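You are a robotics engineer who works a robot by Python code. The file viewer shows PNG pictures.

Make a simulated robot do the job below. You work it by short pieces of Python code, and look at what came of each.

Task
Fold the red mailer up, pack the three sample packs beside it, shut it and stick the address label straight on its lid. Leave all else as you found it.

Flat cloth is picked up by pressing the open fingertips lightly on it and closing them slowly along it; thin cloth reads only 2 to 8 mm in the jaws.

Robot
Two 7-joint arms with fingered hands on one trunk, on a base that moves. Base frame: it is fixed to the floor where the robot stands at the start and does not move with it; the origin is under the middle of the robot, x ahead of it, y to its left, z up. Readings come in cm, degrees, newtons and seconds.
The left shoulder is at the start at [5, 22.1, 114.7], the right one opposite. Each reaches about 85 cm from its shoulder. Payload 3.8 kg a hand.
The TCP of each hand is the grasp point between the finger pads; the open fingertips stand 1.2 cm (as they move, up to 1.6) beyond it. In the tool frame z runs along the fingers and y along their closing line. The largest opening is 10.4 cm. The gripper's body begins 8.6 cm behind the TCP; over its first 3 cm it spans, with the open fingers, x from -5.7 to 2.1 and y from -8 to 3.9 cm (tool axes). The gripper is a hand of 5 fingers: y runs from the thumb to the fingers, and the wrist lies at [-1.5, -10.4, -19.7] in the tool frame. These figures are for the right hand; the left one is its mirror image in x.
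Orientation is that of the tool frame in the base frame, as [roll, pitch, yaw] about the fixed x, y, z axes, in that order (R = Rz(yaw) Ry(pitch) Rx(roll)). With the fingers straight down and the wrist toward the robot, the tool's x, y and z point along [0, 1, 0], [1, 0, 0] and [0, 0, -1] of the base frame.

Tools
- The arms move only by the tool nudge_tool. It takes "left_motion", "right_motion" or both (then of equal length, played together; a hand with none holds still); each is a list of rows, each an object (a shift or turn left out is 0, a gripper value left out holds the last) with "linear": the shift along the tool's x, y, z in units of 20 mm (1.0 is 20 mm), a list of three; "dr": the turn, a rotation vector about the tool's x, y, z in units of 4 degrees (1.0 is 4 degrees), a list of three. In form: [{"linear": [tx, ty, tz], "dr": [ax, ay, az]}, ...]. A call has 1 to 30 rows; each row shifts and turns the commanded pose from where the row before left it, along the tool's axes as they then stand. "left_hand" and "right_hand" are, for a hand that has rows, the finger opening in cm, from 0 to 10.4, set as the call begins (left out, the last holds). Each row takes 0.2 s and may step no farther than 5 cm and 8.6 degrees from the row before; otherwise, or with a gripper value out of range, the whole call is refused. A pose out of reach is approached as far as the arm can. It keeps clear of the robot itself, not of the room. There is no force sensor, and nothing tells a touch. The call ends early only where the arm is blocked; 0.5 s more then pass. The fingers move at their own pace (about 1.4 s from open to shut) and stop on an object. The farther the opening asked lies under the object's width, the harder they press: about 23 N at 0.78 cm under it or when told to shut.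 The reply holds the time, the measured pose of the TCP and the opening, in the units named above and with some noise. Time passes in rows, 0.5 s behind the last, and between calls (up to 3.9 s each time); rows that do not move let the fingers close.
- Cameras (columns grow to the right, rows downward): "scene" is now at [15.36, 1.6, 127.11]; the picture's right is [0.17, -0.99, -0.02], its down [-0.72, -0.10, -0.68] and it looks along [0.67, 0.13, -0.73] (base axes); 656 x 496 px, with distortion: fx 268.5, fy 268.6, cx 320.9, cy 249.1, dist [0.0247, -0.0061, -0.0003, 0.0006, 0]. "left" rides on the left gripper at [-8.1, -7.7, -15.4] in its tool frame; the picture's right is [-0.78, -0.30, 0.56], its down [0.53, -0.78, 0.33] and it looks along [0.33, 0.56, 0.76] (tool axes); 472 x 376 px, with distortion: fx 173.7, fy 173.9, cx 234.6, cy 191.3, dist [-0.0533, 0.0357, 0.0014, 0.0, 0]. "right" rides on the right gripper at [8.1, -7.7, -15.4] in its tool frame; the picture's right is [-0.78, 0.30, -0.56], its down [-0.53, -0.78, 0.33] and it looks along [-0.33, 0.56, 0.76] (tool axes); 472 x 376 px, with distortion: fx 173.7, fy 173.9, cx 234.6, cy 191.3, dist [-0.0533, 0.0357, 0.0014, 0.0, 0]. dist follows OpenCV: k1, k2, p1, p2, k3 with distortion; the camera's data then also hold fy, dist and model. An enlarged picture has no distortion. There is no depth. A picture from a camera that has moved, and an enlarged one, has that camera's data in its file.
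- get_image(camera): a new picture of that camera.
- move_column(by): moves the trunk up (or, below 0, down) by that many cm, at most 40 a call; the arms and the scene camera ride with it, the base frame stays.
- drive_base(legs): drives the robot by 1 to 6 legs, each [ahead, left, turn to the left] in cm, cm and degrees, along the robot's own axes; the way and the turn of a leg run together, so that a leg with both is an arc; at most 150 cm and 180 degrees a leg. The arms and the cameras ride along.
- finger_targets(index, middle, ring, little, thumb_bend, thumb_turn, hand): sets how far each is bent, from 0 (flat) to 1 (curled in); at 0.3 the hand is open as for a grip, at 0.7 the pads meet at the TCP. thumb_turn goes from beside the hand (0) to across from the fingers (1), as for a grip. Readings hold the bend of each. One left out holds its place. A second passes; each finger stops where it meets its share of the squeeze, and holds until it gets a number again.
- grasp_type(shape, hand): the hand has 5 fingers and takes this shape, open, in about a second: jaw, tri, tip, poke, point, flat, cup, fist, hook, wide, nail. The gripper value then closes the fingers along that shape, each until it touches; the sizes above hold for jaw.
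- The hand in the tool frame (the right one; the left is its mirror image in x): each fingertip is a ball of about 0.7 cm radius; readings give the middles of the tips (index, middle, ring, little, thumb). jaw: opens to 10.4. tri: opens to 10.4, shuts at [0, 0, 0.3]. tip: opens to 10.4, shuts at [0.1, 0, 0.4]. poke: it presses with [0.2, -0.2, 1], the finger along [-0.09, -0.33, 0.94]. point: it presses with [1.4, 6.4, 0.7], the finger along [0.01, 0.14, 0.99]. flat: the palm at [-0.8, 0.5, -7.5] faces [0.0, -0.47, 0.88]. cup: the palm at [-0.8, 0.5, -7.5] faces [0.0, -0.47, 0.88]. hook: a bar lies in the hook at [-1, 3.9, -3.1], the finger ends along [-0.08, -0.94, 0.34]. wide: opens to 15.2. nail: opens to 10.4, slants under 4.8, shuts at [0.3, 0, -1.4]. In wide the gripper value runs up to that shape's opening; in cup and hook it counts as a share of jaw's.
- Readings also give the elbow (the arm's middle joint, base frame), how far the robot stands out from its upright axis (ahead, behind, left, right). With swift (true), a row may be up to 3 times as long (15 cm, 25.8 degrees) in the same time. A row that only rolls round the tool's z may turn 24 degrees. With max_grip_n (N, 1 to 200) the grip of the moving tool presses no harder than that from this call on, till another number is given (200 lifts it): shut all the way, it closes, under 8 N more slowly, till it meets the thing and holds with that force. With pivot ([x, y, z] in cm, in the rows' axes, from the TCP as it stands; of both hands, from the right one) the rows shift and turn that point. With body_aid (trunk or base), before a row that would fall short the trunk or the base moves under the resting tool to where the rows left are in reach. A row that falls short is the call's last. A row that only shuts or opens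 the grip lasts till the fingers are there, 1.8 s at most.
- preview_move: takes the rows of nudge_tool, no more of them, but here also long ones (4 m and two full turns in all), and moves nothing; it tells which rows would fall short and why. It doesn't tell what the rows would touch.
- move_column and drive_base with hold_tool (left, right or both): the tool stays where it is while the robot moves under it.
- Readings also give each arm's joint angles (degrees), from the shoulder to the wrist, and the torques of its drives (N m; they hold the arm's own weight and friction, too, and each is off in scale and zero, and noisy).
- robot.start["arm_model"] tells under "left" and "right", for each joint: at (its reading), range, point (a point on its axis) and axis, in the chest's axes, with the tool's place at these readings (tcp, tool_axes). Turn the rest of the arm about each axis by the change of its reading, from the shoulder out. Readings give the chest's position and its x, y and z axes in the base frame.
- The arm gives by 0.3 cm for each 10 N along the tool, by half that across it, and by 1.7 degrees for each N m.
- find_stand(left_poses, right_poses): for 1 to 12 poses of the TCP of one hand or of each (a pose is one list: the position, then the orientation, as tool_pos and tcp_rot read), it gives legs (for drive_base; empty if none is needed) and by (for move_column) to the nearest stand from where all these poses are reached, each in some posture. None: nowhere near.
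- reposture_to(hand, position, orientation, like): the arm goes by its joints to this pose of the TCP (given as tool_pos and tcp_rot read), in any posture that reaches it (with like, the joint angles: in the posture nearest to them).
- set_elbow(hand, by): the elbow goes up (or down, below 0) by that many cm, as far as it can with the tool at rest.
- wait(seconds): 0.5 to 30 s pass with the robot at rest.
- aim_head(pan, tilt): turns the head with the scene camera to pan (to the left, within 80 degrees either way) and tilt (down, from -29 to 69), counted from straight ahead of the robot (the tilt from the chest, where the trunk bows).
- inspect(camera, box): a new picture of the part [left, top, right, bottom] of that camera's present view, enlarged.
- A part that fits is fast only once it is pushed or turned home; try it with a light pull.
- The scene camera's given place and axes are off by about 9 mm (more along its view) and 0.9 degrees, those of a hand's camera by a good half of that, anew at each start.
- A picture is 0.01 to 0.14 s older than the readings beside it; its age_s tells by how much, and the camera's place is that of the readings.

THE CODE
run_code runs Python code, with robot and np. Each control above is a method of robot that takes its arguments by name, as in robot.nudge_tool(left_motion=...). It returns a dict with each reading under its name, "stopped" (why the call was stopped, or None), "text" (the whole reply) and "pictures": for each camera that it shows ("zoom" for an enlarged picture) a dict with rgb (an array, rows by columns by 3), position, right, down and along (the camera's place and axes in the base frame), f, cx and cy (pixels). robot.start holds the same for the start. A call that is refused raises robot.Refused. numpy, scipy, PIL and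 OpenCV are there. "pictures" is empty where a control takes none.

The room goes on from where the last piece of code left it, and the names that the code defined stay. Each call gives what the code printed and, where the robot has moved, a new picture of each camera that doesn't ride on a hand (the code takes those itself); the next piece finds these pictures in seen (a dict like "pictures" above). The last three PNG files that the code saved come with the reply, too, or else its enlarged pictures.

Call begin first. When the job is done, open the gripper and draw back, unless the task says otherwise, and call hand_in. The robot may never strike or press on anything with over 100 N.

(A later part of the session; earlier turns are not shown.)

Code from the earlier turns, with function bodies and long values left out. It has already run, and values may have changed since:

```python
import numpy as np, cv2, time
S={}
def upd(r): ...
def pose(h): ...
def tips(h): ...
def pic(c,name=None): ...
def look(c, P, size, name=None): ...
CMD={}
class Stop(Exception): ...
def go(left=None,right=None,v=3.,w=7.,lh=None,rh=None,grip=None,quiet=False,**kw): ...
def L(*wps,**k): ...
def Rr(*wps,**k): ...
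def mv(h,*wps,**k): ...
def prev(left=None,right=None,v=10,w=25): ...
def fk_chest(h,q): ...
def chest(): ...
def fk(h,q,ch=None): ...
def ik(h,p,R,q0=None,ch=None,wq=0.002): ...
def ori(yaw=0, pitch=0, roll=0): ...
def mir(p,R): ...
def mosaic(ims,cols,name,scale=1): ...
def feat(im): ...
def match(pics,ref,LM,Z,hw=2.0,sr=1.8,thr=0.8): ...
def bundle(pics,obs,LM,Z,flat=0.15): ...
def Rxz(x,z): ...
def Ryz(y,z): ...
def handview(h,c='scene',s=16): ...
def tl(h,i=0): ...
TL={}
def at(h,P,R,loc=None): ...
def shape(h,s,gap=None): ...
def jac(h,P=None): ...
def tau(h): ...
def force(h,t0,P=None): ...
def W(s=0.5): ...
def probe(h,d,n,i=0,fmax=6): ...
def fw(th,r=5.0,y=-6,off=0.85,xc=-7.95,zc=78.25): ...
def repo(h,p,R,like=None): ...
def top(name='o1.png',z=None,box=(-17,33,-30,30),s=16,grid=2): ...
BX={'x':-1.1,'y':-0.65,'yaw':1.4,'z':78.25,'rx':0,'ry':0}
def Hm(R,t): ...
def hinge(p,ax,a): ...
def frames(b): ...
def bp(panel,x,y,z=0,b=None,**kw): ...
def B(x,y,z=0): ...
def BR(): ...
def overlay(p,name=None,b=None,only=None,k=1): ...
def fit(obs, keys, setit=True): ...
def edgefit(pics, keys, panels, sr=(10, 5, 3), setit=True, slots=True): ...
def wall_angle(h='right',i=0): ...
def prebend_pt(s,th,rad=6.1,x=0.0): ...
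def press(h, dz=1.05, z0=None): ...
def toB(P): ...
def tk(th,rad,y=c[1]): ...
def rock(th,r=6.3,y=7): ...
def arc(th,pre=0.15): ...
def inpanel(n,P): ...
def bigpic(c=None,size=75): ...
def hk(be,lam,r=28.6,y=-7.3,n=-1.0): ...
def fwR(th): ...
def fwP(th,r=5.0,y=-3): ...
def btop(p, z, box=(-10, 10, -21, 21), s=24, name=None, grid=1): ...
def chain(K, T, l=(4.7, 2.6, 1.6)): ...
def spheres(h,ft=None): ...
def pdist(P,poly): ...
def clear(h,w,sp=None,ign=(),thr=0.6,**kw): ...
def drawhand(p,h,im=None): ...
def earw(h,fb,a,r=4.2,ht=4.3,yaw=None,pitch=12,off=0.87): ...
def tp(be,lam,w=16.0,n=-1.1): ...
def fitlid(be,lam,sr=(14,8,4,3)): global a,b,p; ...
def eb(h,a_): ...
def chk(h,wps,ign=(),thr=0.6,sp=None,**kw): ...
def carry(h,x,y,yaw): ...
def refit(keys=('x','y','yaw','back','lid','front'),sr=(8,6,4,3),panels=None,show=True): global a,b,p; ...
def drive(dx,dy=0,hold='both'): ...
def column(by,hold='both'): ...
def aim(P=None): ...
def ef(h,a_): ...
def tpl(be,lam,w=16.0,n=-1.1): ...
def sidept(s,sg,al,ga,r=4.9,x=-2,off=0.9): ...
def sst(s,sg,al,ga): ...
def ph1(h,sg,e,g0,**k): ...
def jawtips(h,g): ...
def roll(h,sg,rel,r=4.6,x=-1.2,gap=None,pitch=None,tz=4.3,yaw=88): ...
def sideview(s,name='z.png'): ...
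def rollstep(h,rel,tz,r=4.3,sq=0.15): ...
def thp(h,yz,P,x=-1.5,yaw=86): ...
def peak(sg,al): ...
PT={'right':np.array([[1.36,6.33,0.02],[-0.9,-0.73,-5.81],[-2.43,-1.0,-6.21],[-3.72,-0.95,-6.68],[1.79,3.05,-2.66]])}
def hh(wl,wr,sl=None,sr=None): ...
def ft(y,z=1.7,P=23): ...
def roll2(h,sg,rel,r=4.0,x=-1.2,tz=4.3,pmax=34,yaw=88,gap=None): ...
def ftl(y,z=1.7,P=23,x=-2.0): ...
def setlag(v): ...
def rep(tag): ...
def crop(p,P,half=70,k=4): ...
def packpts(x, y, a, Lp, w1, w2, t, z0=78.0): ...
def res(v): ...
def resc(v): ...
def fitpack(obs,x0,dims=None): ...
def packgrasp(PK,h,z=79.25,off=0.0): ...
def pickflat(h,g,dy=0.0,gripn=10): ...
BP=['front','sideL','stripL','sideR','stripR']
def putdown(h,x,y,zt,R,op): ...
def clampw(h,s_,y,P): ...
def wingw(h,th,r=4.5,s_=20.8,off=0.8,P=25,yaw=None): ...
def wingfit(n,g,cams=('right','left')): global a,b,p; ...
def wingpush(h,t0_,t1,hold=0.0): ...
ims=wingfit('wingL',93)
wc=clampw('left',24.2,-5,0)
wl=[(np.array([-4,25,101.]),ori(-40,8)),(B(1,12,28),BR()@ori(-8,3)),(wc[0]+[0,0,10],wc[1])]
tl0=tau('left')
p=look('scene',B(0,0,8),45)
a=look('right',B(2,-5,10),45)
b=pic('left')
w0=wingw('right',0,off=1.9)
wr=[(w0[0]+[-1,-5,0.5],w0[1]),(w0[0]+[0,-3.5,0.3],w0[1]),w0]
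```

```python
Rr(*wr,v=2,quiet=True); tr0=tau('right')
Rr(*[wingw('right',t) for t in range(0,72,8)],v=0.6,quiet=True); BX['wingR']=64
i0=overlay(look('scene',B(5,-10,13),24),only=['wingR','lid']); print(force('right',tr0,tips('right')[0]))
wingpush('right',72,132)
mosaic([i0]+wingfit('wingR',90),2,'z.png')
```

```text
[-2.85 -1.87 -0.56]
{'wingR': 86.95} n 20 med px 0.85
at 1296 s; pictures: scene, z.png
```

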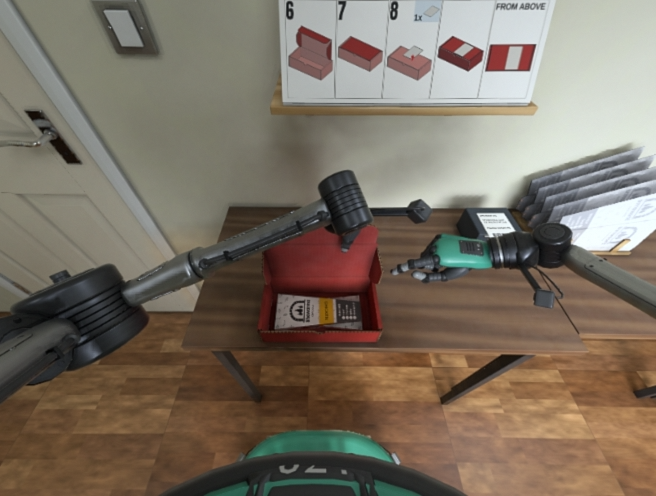

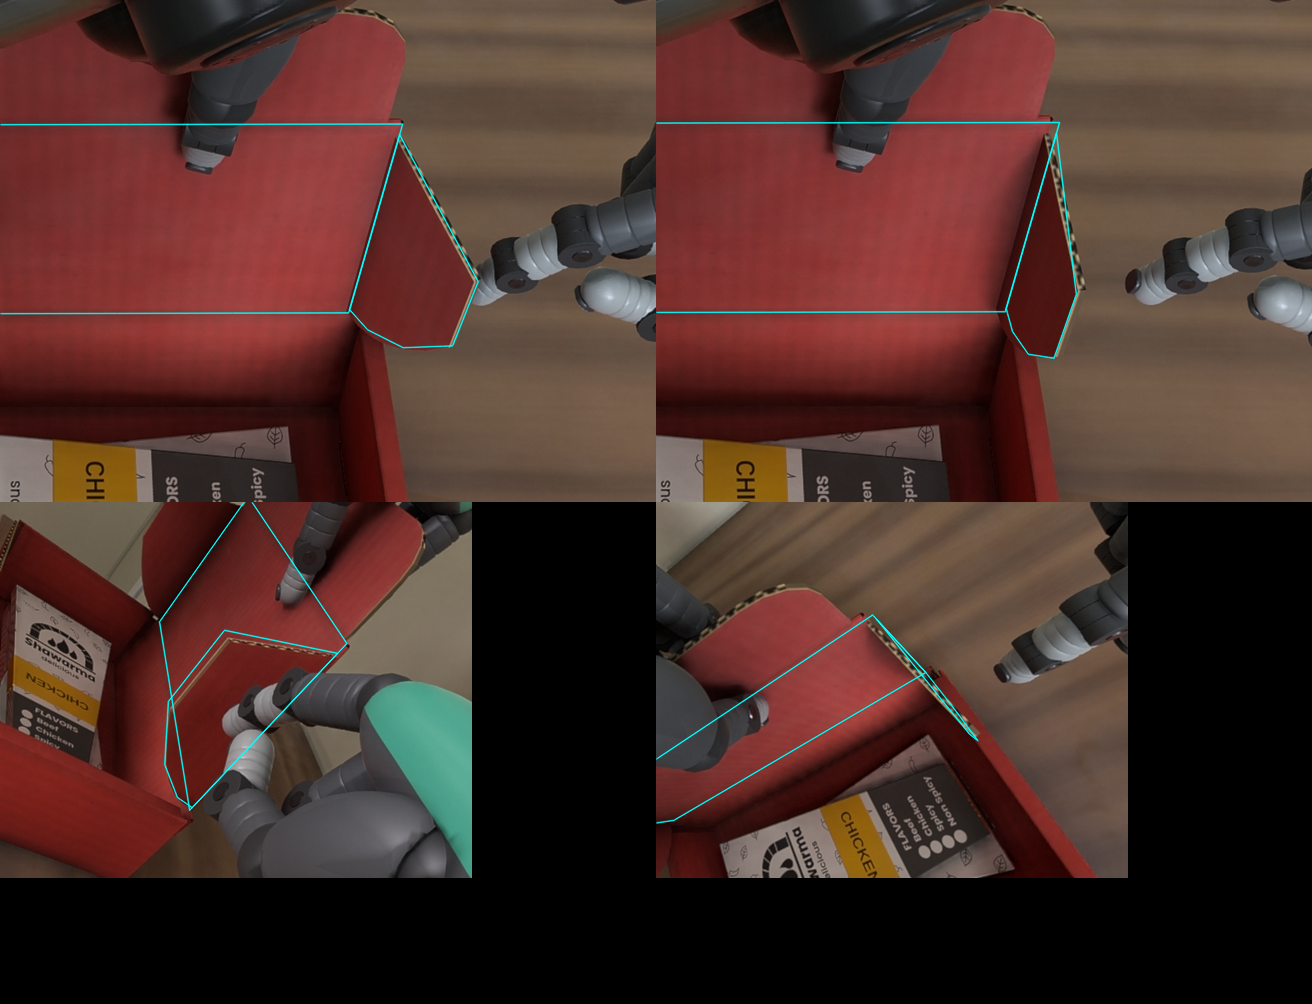

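```python
BX['y']+=0.3
wingpush('right',78,139)
ims=wingfit('wingR',93)
mosaic([p,b,ims[0],ims[2]],2,'z.png')
```

```text
{'wingR': 91.98} n 22 med px 1.07
at 1302 s; pictures: scene, z.png
```

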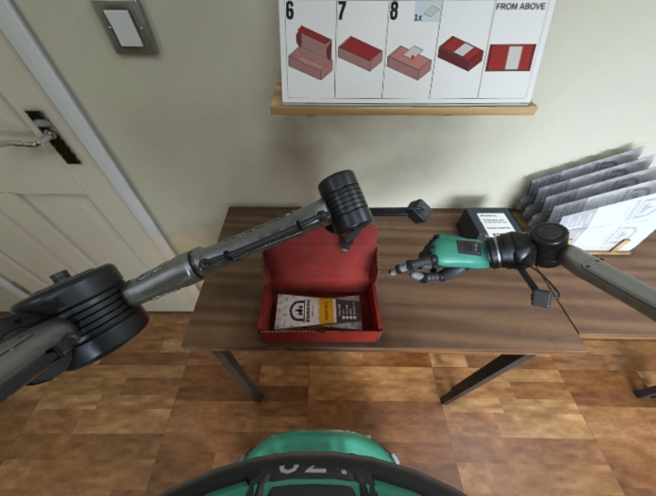

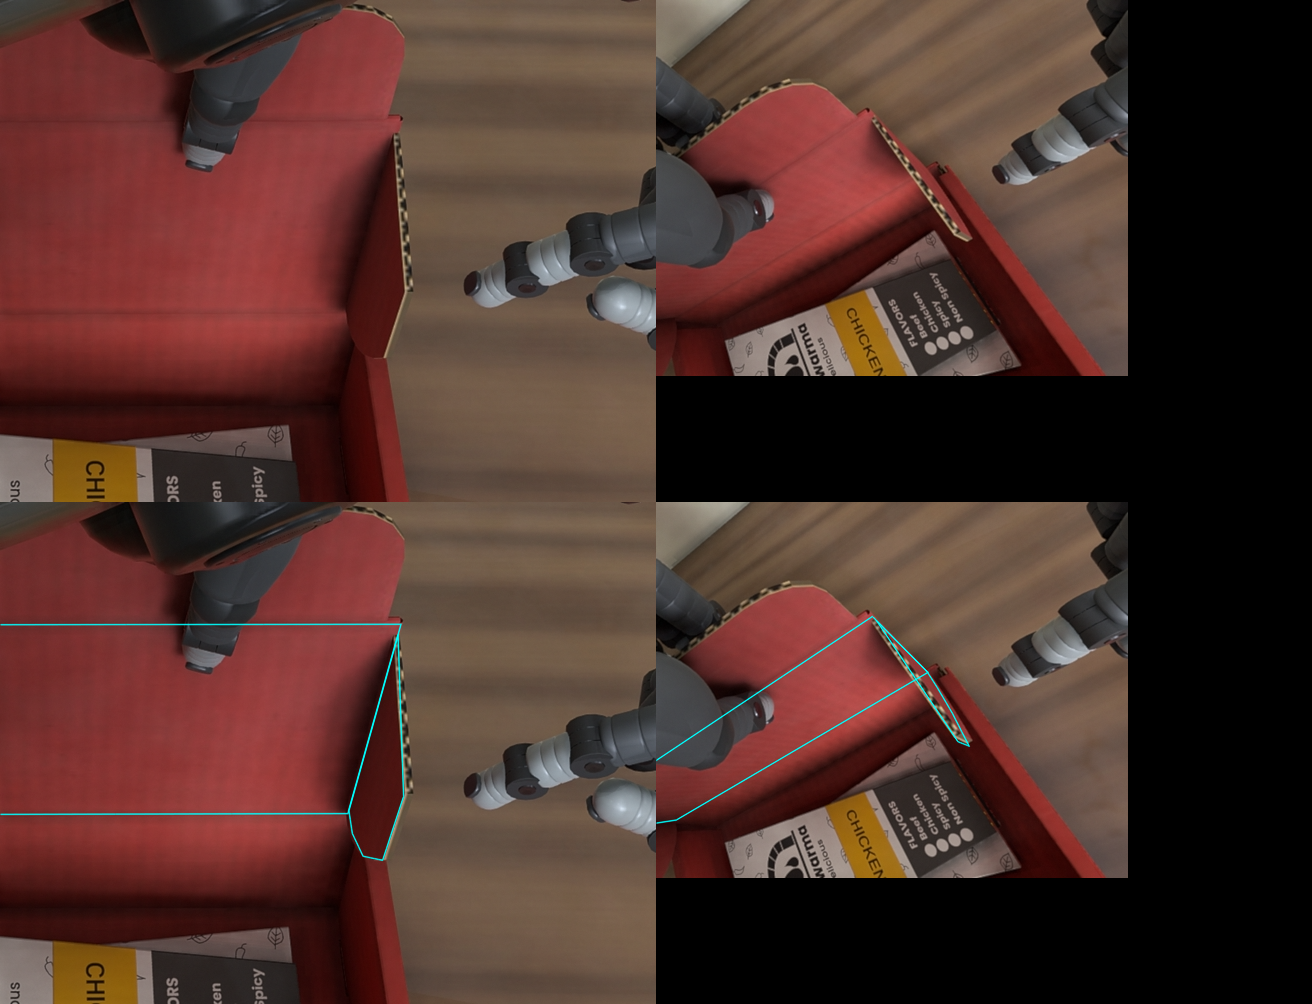

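```python
wingpush('right',82,143)
ims=wingfit('wingR',94)
Rr(CMD['right'][0]+[-1,-6,2],v=2,quiet=True)
L(CMD['left'][0]+[0,0,0.45],v=0.3,quiet=True); L(None,None,lh=4.5,quiet=True); W(0.8)
wl=[CMD['left'][0]+[0,0,10],(B(1,12,28),BR()@ori(-8,3)),(np.array([-2,25,101.]),ori(-50,12)),(np.array([-2,28,96.]),ori(-65,25))]
prev(left=wl); chk('left',wl,thr=0.8); L(*wl,v=3)
p=bigpic(size=45); a=look('right',B(2,-5,10),45); b=look('left',B(2,5,10),45)
edgefit([p,a,b],['x','y','yaw'],BP,sr=(8,6,4,3)); edgefit([p,a,b],['lid','tuck'],['lid','tuck'],sr=(8,6,4,3))
mosaic([ims[0],p,overlay(a),overlay(b)],2,'z.png')
```

```text
{'wingR': 98.55} n 27 med px 0.83
every row is in reach
left fingertips at the last pose, as now bent (base frame): [[38.7, 46.6, 97.0], [39.8, 47.8, 97.0], [40.9, 49.1, 97.4], [41.6, 50.4, 98.6], [35.1, 50.9, 94.5]]
left pos [-2.02 28.01 96.22] rpy [155.   -0.2  24.9] err [-0.02  0.01  0.22] [ 0.1 -0.2 -0.1] gap 4.36 q [  32.   89.  -56.  102.  158.  -45. -100.]
{'x': -2.6, 'y': -2.73, 'yaw': 0.48} n 303 med px 0.76
{'lid': 5.06, 'tuck': 9.81} n 103 med px 2.18
at 1318 s; pictures: scene, z.png
```

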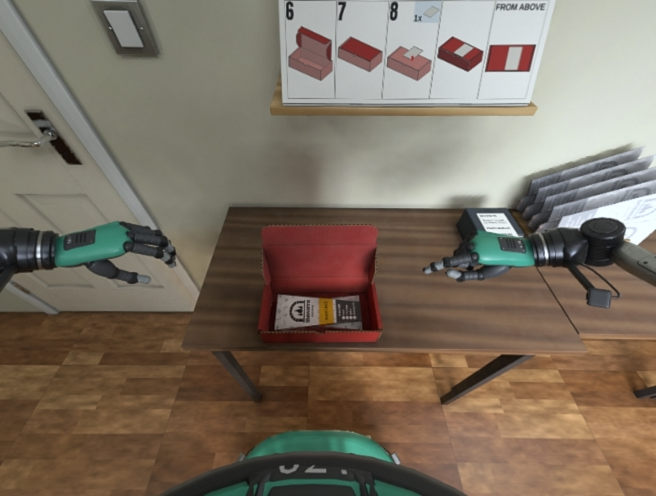

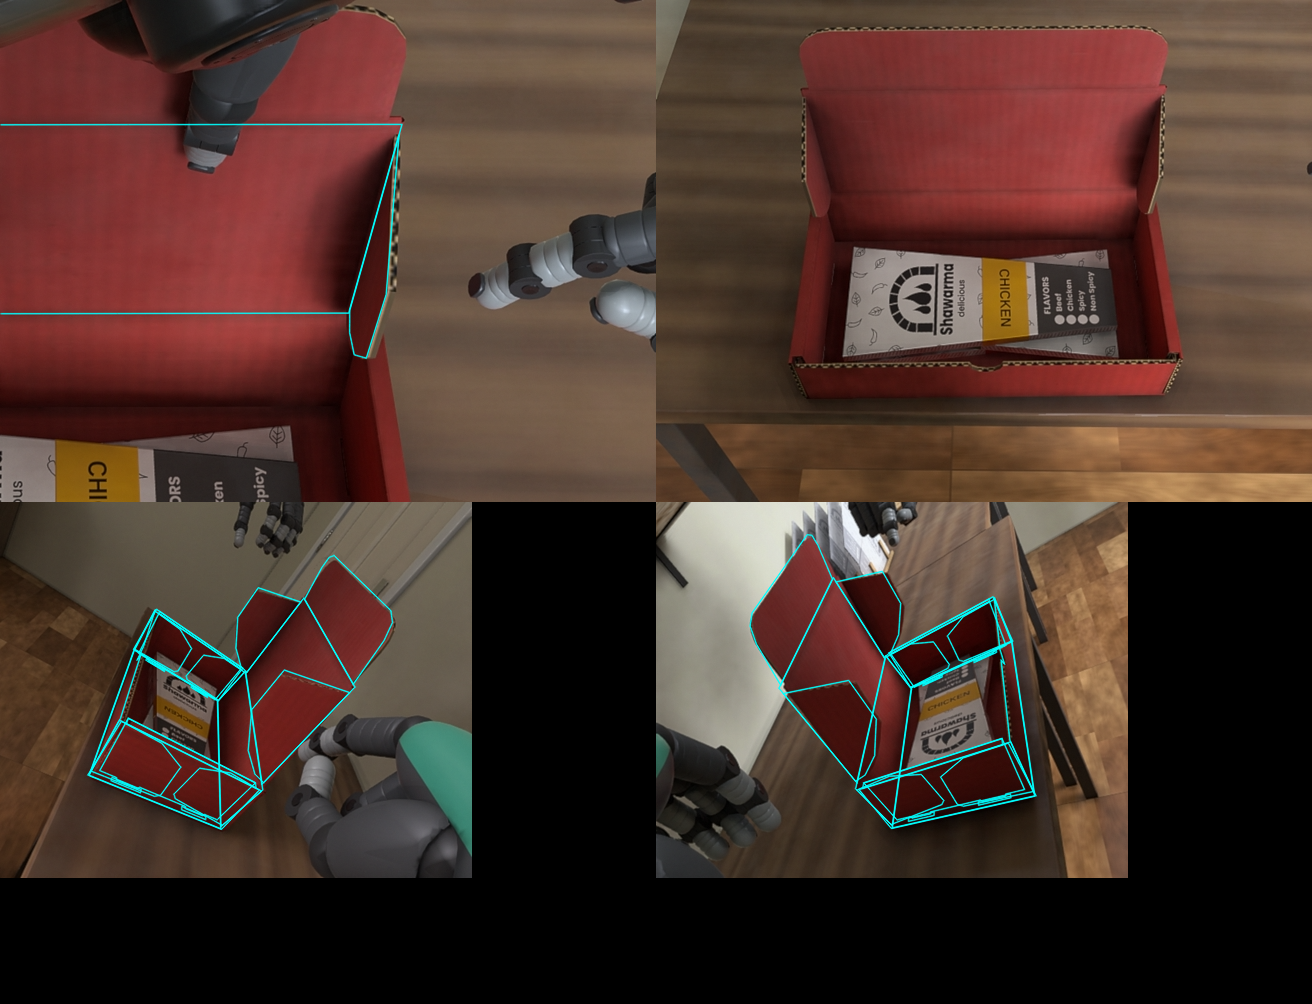

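```python
upd(robot.set_elbow(hand='left',by=-15)); BX.update(lid=6,tuck=6,wingL=94,wingR=95)
shape('left','point'); shape('right','jaw',10)
p=look('scene',B(0,0,3),32)
mosaic([btop(p,2.9,(-8,8,-14,14),s=22,grid=2),btop(p,1.8,(-8,8,-14,14),s=22,grid=2)],2,'z.png')
sp10=spheres('right')
def lidw(lam,s_=23.6,y=2.5,P=None,off=0.88):
    P=np.interp(lam,[0,90],[-3,-6]) if P is None else P
    return at('right',bp('lid',s_,y,-off,lid=lam),BR()@ori(0,P),np.array([0,S['right_fingertips'][0][1],0.38]))
wh=at('left',B(1.5,12.6,7.2),BR()@ori(-85,20),PT['left'][0])
for lam in (6,20,35,50,65,80,95):
    w=lidw(lam); print(lam,clear('right',w,lid=lam),'|',clear('left',wh,lid=lam),hh(wh,w),np.round(ik('right',*w,q0=np.array([46,5,-51,90,9,-89,49.]))[0]))
```

```text
left point [[-1.39, 6.27, -0.16], [0.87, -0.73, -5.81], [2.47, -0.9, -6.23], [3.64, -1.02, -6.67], [-1.74, 3.05, -2.69]] 9.61
right jaw [[0.61, 5.69, 0.34], [-1.04, 5.61, 0.45], [-2.81, 5.78, -0.06], [-4.29, 5.51, -1.79], [-0.04, -5.76, 0.16]] 9.25
6 middle1/tuck -1.1 ring1/tuck -1.0 index1/tuck -1.0 index2/tuck -0.9 middle2/tuck -0.7 middle2/lid -0.4 index2/lid -0.4 | index3/stripL 0.2 index3/sideL 0.2 index3/innerL 0.4 ('index2', 'index3', np.float64(13.3)) [  35.   13.  -53.  113.    7. -102.   55.]
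20 middle3/lid -0.1 middle2/tuck -0.0 middle2/lid -0.0 middle3/tuck 0.0 index2/tuck 0.0 index2/lid 0.0 index3/lid 0.0 | index3/stripL 0.2 index3/sideL 0.2 index3/innerL 0.4 ('index2', 'index3', np.float64(12.3)) [  33.   14.  -55.  117.    6. -104.   57.]
35 middle3/lid -0.1 index3/lid 0.1 ring3/lid 0.4 middle2/lid 0.4 middle2/tuck 0.4 middle3/tuck 0.4 index3/tuck 0.5 | index3/stripL 0.2 index3/sideL 0.2 index3/innerL 0.4 index3/wingL 0.4 ('index2', 'index3', np.float64(11.3)) [  31.   15.  -57.  121.    4. -106.   59.]
50 middle3/lid -0.1 index3/lid 0.1 ring3/lid 0.4 | index3/stripL 0.2 index3/sideL 0.2 index3/wingL 0.3 index3/innerL 0.4 ('index2', 'index3', np.float64(10.6)) [  28.   16.  -59.  124.    2. -106.   61.]
65 middle3/lid -0.1 index3/lid 0.1 ring3/lid 0.5 | index3/stripL 0.2 index3/sideL 0.2 index3/wingL 0.2 index3/innerL 0.4 ('index3', 'index3', np.float64(10.0)) [  25.   18.  -62.  125.    0. -104.   63.]
80 middle3/lid -0.1 index3/lid 0.1 ring3/lid 0.5 | index3/wingL 0.1 index3/lid 0.2 index3/stripL 0.2 index3/sideL 0.2 index3/innerL 0.4 ('index3', 'index3', np.float64(9.6)) [  22.   20.  -64.  124.   -2. -101.   65.]
95 middle3/lid -0.0 index3/lid 0.1 ring3/lid 0.5 | index3/stripL 0.2 index3/sideL 0.2 index3/innerL 0.4 index3/lid 0.6 index3/wingL 0.6 ('index3', 'index3', np.float64(9.6)) [ 20.  21. -65. 121.  -4. -97.  66.]
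at 1327 s; pictures: scene, z.png
```

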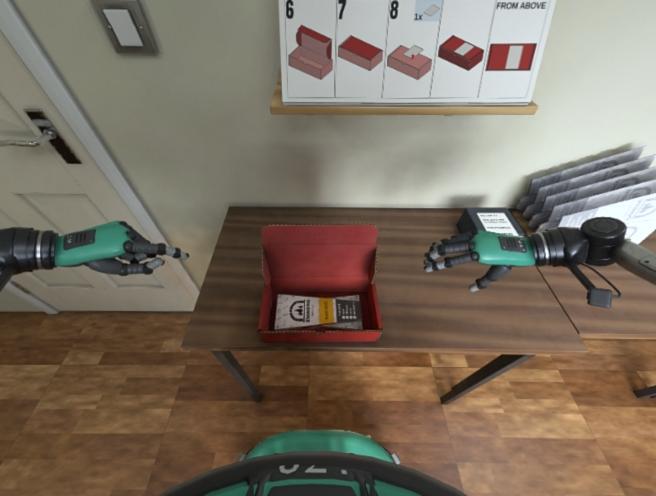

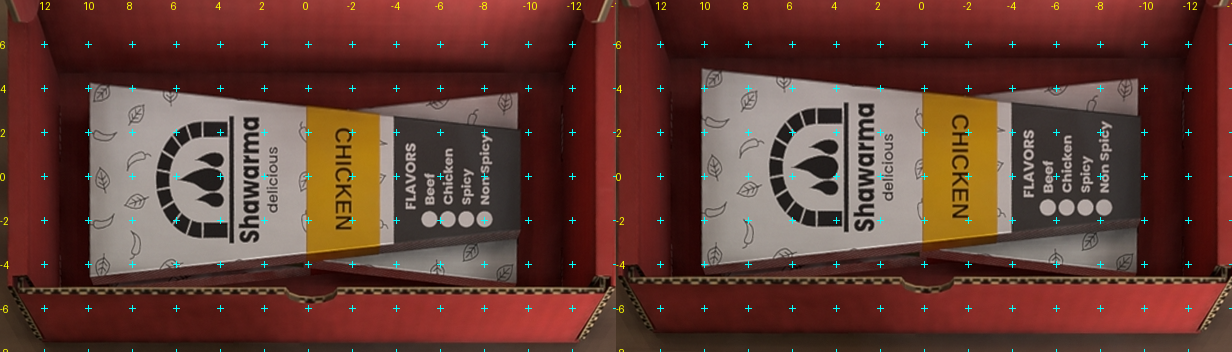

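```python
drive(-4,0)
p=bigpic(size=45); a=look('right',B(2,-5,10),45); b=look('left',B(2,5,10),45)
edgefit([p,a,b],['x','y','yaw'],BP,sr=(8,6,4,3)); edgefit([p,a,b],['lid','tuck'],['lid','tuck'],sr=(6,4,3))
def lidw(lam,y=2.5,off=0.88,tk=10):
    s_=np.interp(lam,[6,35,60],[29.3,25.6,23.8]); P=np.interp(lam,[0,40,90],[-8,-3,-3])
    return at('right',bp('tuck' if s_>25.2 else 'lid',s_,y,-off,lid=lam,tuck=tk),BR()@ori(0,P),np.array([0,5.65,0.38]))
for lam in (6,15,25,35,50,65,80,95): print(lam,clear('right',lidw(lam),lid=lam,tuck=10,thr=0.3))
wh=at('left',B(1.5,12.65,7.9),BR()@ori(-85,20),PT['left'][0])
wl=[(wh[0]+[0,3,3],wh[1]),wh]; prev(left=wl); chk('left',wl)
w0=lidw(5,off=2.2)
wr=[(np.array([-4,-28,101.]),ori(45,8)),(B(-0.5,-12,28),BR()@ori(10,0)),(w0[0]+[0,0,5.5],w0[1]),w0]
prev(right=wr+[lidw(l) for l in range(10,100,10)]); chk('right',wr,thr=0.8); print([hh(wh,w)[2] for w in wr])
```

```text
drive None [-48.3   -2.27 125.98]
left pos [-1.77 27.97 96.07] rpy [155.1  -0.1  25. ] err [0. 0. 0.] [0. 0. 0.] gap 9.61 q [  4.  53.   2.  93. 111. -69. -72.]
right pos [ -0.58 -29.92  91.63] rpy [154.9   0.1 167.9] err [0. 0. 0.] [0. 0. 0.] gap 9.25 q [ 32.  61. -40.  78. 131. -67. -92.]
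{'x': -2.61, 'y': -2.76, 'yaw': 0.46} n 301 med px 0.99
{'lid': 3.16, 'tuck': 14.91} n 89 med px 0.68
6 middle3/tuck -0.0 middle2/tuck 0.0 index2/tuck 0.0 index3/tuck 0.1 ring3/tuck 0.3
15 middle3/tuck -0.0 index3/tuck 0.1 middle2/tuck 0.2 index2/tuck 0.3
25 middle3/tuck -0.0 index3/tuck 0.1
35 middle3/tuck -0.0 middle3/lid 0.0 index3/tuck 0.1 index3/lid 0.2
50 middle3/lid -0.0 index3/lid 0.1 middle3/tuck 0.2
65 middle3/lid -0.1 index3/lid 0.1
80 middle3/lid -0.0 index3/lid 0.1
95 middle3/lid -0.0 index3/lid 0.1
every row is in reach
left fingertips at the last pose, as now bent (base frame): [[44.1, 32.5, 86.4], [42.3, 41.2, 89.3], [43.6, 42.2, 89.6], [44.6, 42.9, 90.1], [42.0, 35.8, 87.7]]
every row is in reach
right fingertips at the last pose, as now bent (base frame): [[42.8, 21.7, 86.5], [43.4, 20.1, 86.4], [44.2, 18.6, 86.8], [44.5, 17.1, 88.6], [32.4, 16.9, 87.1]]
[np.float64(35.4), np.float64(28.8), np.float64(19.8), np.float64(16.7)]
at 1336 s; pictures: scene, 1808_zoom.png, 1810_zoom.png, 1812_zoom.png
```

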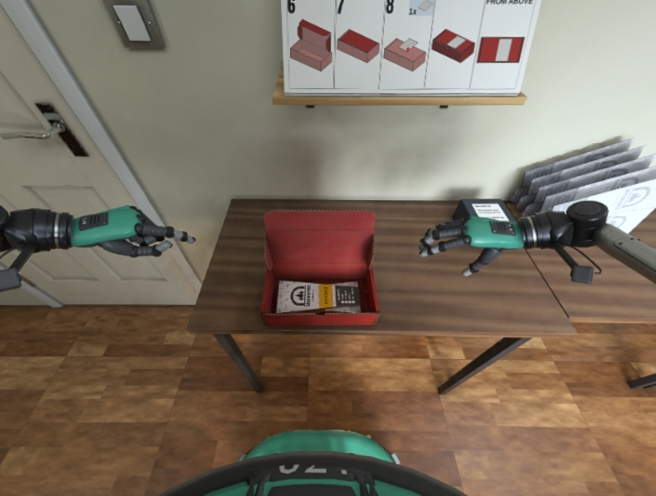

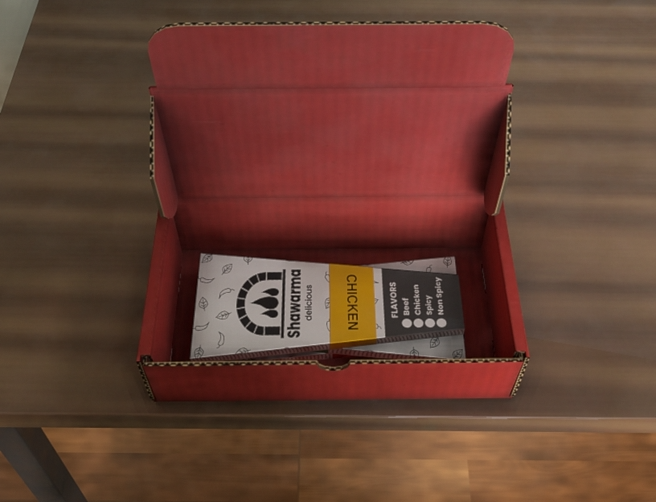

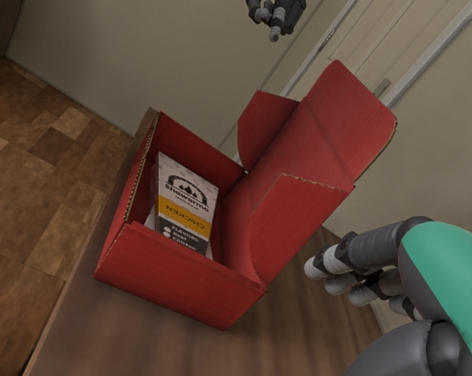

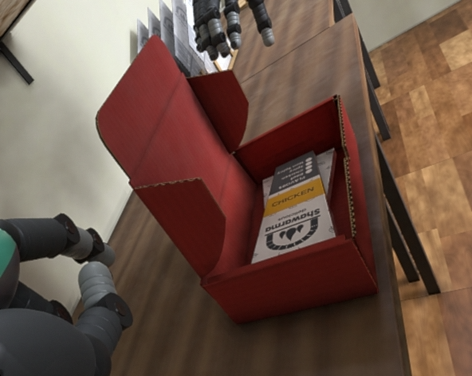

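```python
L(*wl,v=2.5,quiet=True); tl0=tau('left')
for k in range(8):
    L(CMD['left'][0]+[0,0,-0.2],v=0.3,quiet=True); F=force('left',tl0,tips('left')[0])
    if F[2]<-7.5: break
print(F,toB(tips('left')[0]))
Rr(*wr,v=3,quiet=True); tr0=tau('right')
Rr(*[lidw(l) for l in (6,12,18,24,30,36)],v=0.8,quiet=True); BX.update(lid=36,tuck=12)
print(force('right',tr0,tips('right')[0]),force('left',tl0,tips('left')[0]))
p=look('scene',B(0,0,8),36); a=pic('right'); b=look('left',B(2,8,8),26)
mosaic([p,overlay(a,k=1.33),b,overlay(b)],2,'z.png')
```

```text
[-0.06 -1.76 -6.01] [ 1.46 12.56  6.82]
[-2.12  1.78 -4.14] [ 0.09 -1.62 -6.88]
at 1355 s; pictures: scene, z.png
```

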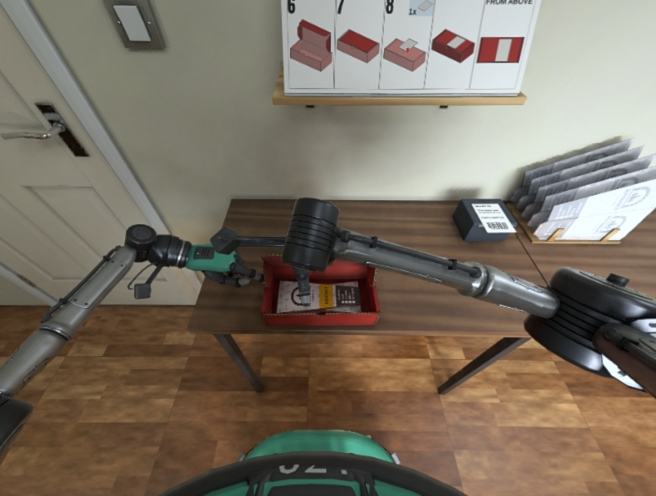

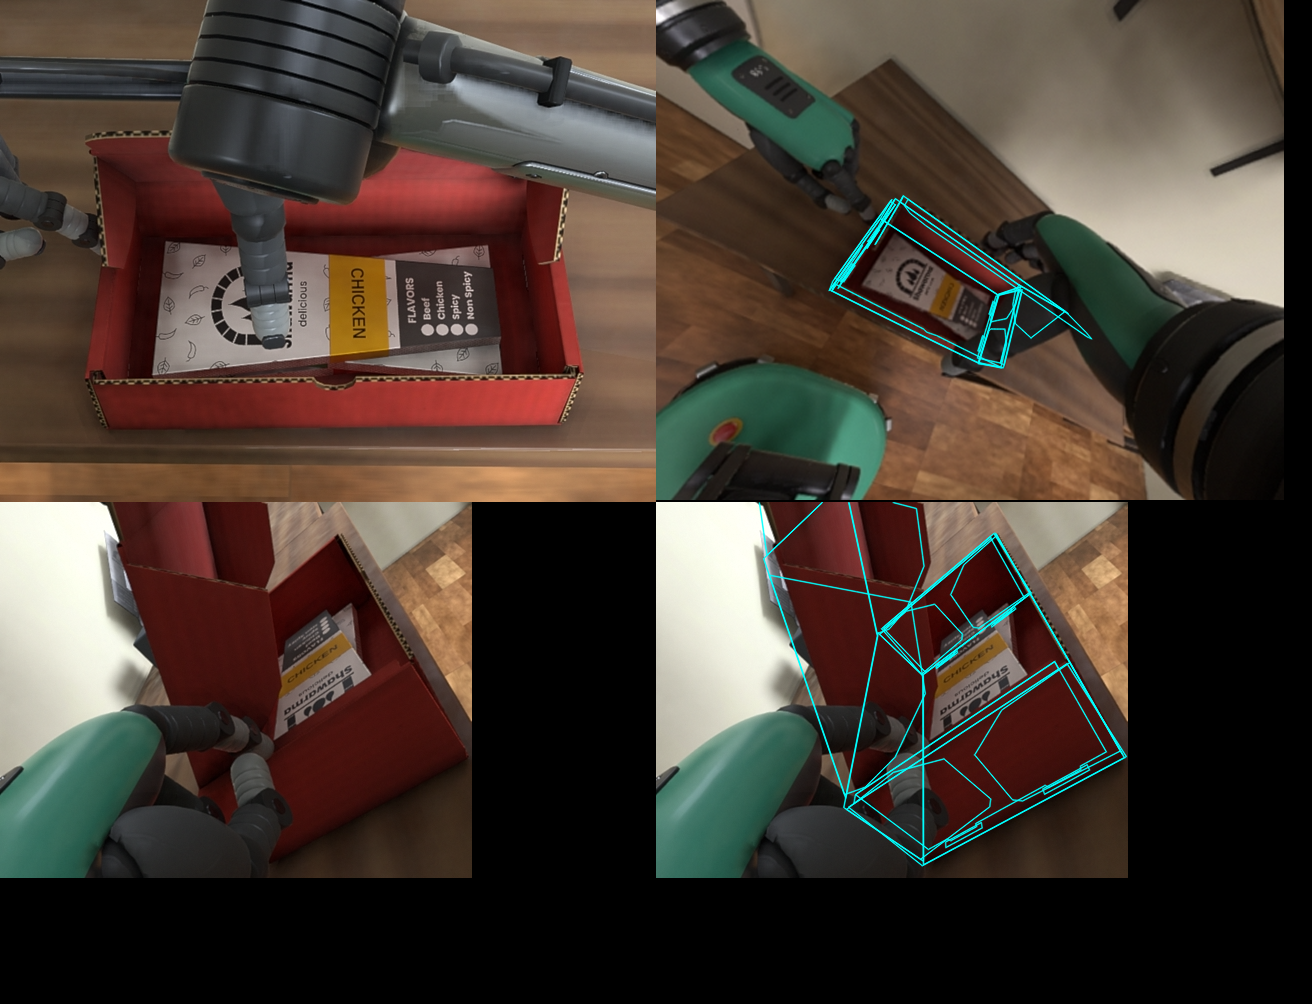

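```python
ims=[]
for grp in ((42,48,54),(60,66,72),(78,84,88)):
    Rr(*[lidw(l) for l in grp],v=0.7,quiet=True); BX.update(lid=grp[-1],tuck=8)
    F=force('right',tr0,tips('right')[0]); print(grp[-1],F,force('left',tl0,tips('left')[0]))
    ims+=[look('scene',B(0,0,8),36),overlay(look('left',B(-1,8,7),26),only=['lid','tuck','wingL','front'])]
    if np.linalg.norm(F)>12: break
mosaic(ims,2,'z.png')
```

```text
54 [-2.6   0.34 -4.09] [ 0.04 -1.58 -6.94]
72 [-6.18 -0.36 -2.01] [ 0.55 -1.23 -7.04]
88 [-5.9  -0.19 -1.49] [ 0.44 -1.44 -6.83]
at 1361 s; pictures: scene, z.png
```

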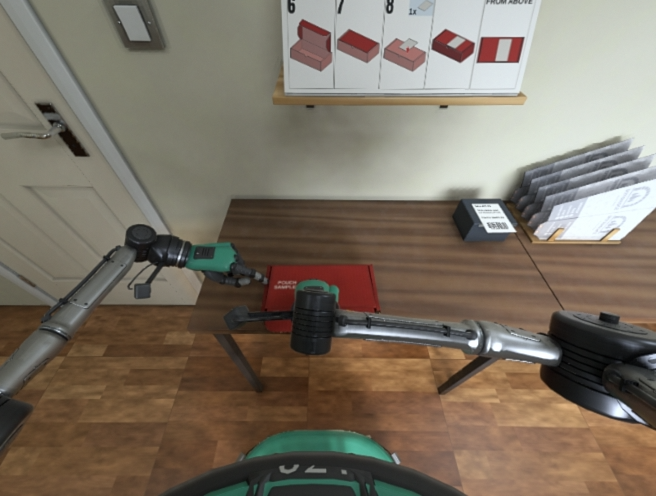

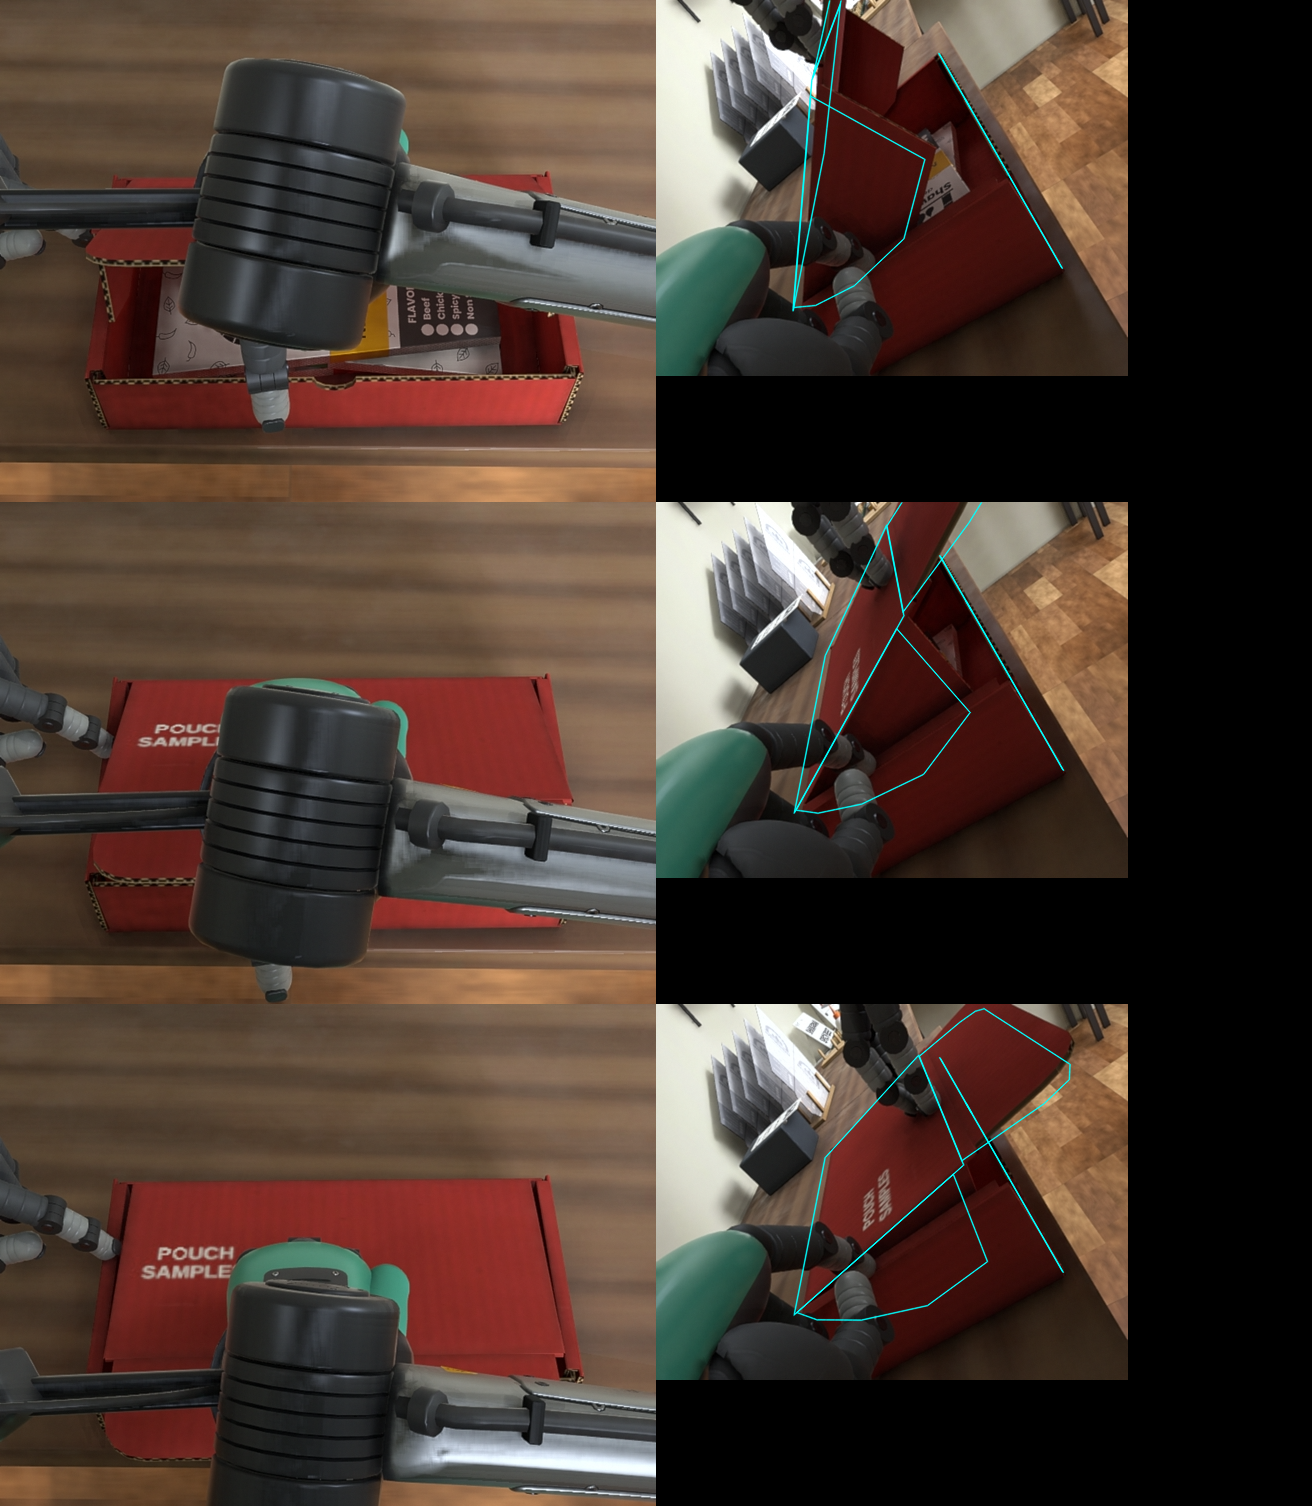

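```python
Rr(lidw(91),lidw(93.5),v=0.4,quiet=True); print(force('right',tr0,tips('right')[0]),toB(tips('right')[0]))
L(CMD['left'][0]+[0,0,1.2],v=0.5,quiet=True); L((np.array([2,14,93.]),ori(-82,8)),v=2,quiet=True)
shape('left','tri',6.0)
BX.update(lid=93,tuck=0)
p=look('scene',B(0,0,6),36); b=look('left',B(1,8,5),26); a=pic('right')
edgefit([p,b,a],['x','y','yaw'],['sideL','sideR','stripL','stripR'],sr=(5,4,3))
edgefit([p,b,a],['back','lid','tuck'],['lid','tuck'],sr=(6,4,3))
mosaic([overlay(p,only=['lid','tuck','back']),btop(p,6.45,(-13,9,-15,15),s=20,grid=1),b,overlay(b,only=['lid','tuck','back','sideL'])],2,'z.png')
```

```text
[-4.52  0.34 -1.53] [-4.92  3.09  7.64]
left tri [[-0.87, 3.68, 0.42], [0.86, 3.74, 0.47], [2.58, -0.71, -5.5], [3.58, -0.85, -6.2], [0.01, -3.84, 0.3]] 5.99
{'x': -2.57, 'y': -2.77, 'yaw': 0.83} n 105 med px 0.63
{'back': 90.49, 'lid': 86.29, 'tuck': 3.19} n 84 med px 0.95
at 1368 s; pictures: scene, z.png
```

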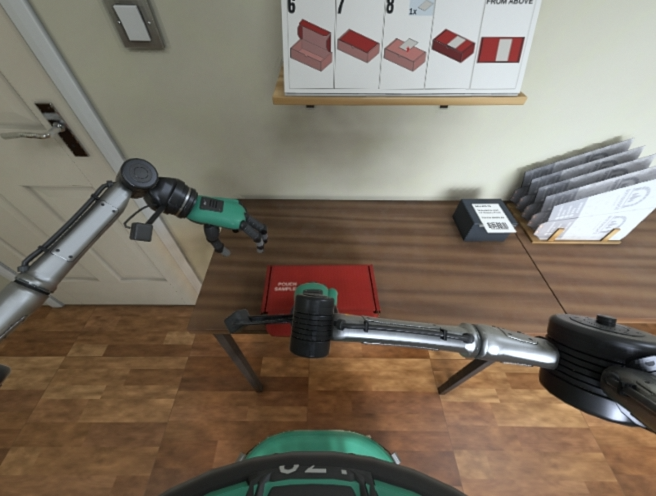

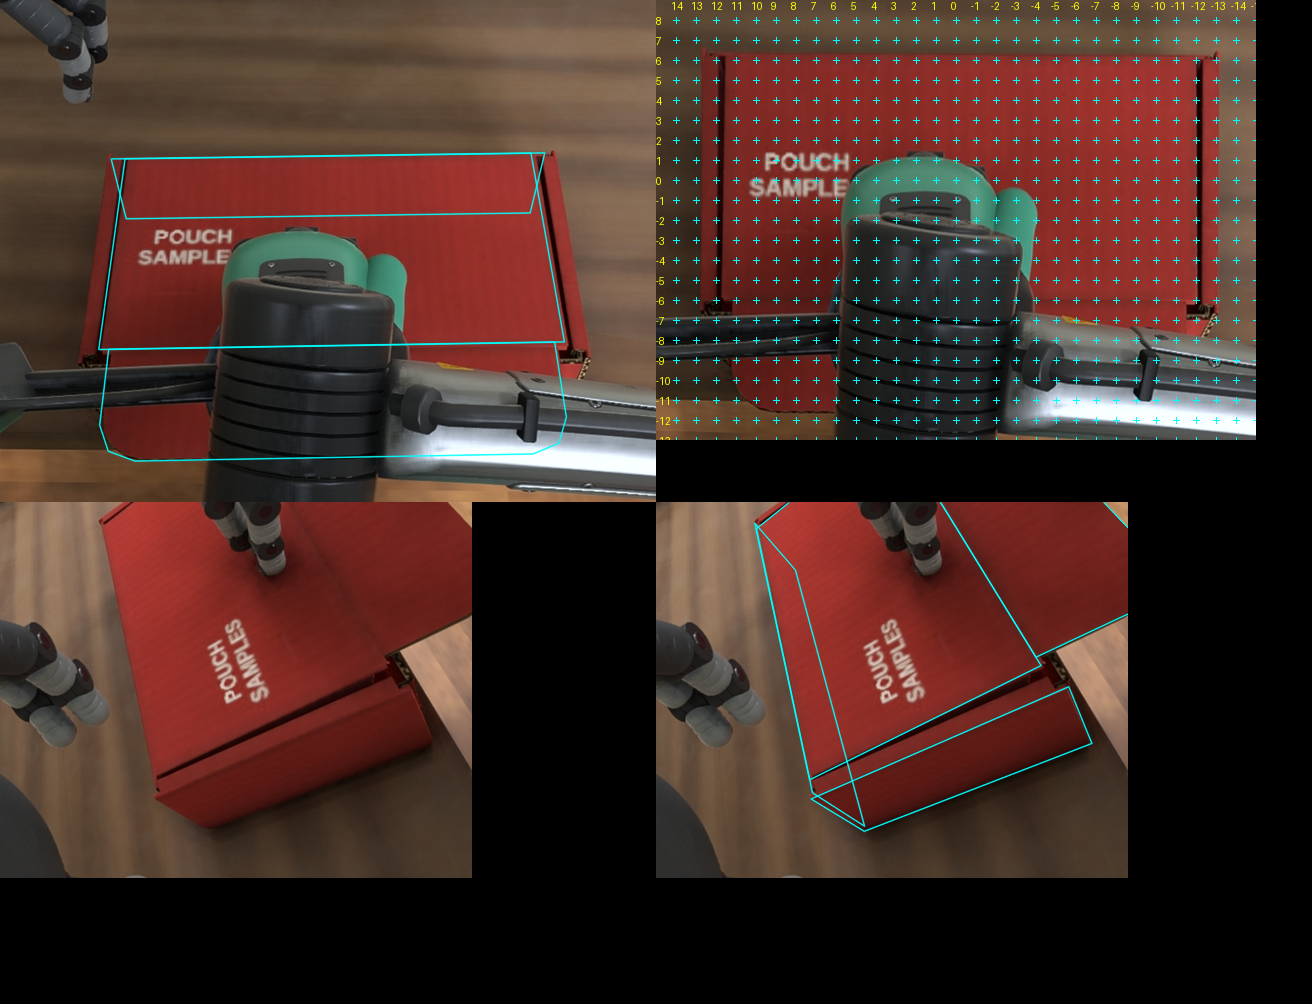

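```python
wh=(B(6.05,0,8.6),BR()@ori(-83,0))
wl=[(wh[0]+[0.5,0,4],wh[1]),wh]; prev(left=wl); print([hh(w,pose('right')) for w in wl],ik('left',*wh))
L(*wl,v=2,quiet=True); tl0=tau('left')
for k in range(12):
    L(CMD['left'][0]+[0,0,-0.22],v=0.3,quiet=True); F=force('left',tl0)
    if F[2]<-12: break
print(F,[toB(t) for t in tips('left')[[0,1,4]]],pose('left')[0]-CMD['left'][0])
BX.update(back=90,lid=87)
Rr(*[lidw(l) for l in (80,72,64,56,48,42)],v=0.8,quiet=True)
print(force('left',tl0),hh(pose('left'),pose('right')))
p=look('scene',B(0,0,8),36); b=look('left',B(-2,5,8),30); a=pic('right')
mosaic([p,b,a],2,'z.png')
```

```text
every row is in reach
left fingertips at the last pose, as now bent (base frame): [[54.1, 18.8, 86.6], [55.7, 19.7, 86.6], [55.0, 24.3, 92.5], [55.8, 25.0, 93.2], [51.3, 25.8, 86.7]]
[('index2', 'little1', np.float64(7.9)), ('cam', 'palm', np.float64(5.9))] (array([ 43.58,  15.65, -45.63,  73.83,  65.32, -70.37, -49.43]), np.float64(0.0005268610819697335))
[  2.02   0.01 -15.93] [array([ 5.61, -4.05,  7.18]), array([ 7.34, -3.91,  7.15]), array([5.6 , 3.52, 7.31])] [-0.01 -0.3   1.21]
[  1.99   0.03 -15.85] ('cam', 'palm', np.float64(-0.4))
at 1380 s; pictures: scene, z.png
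```

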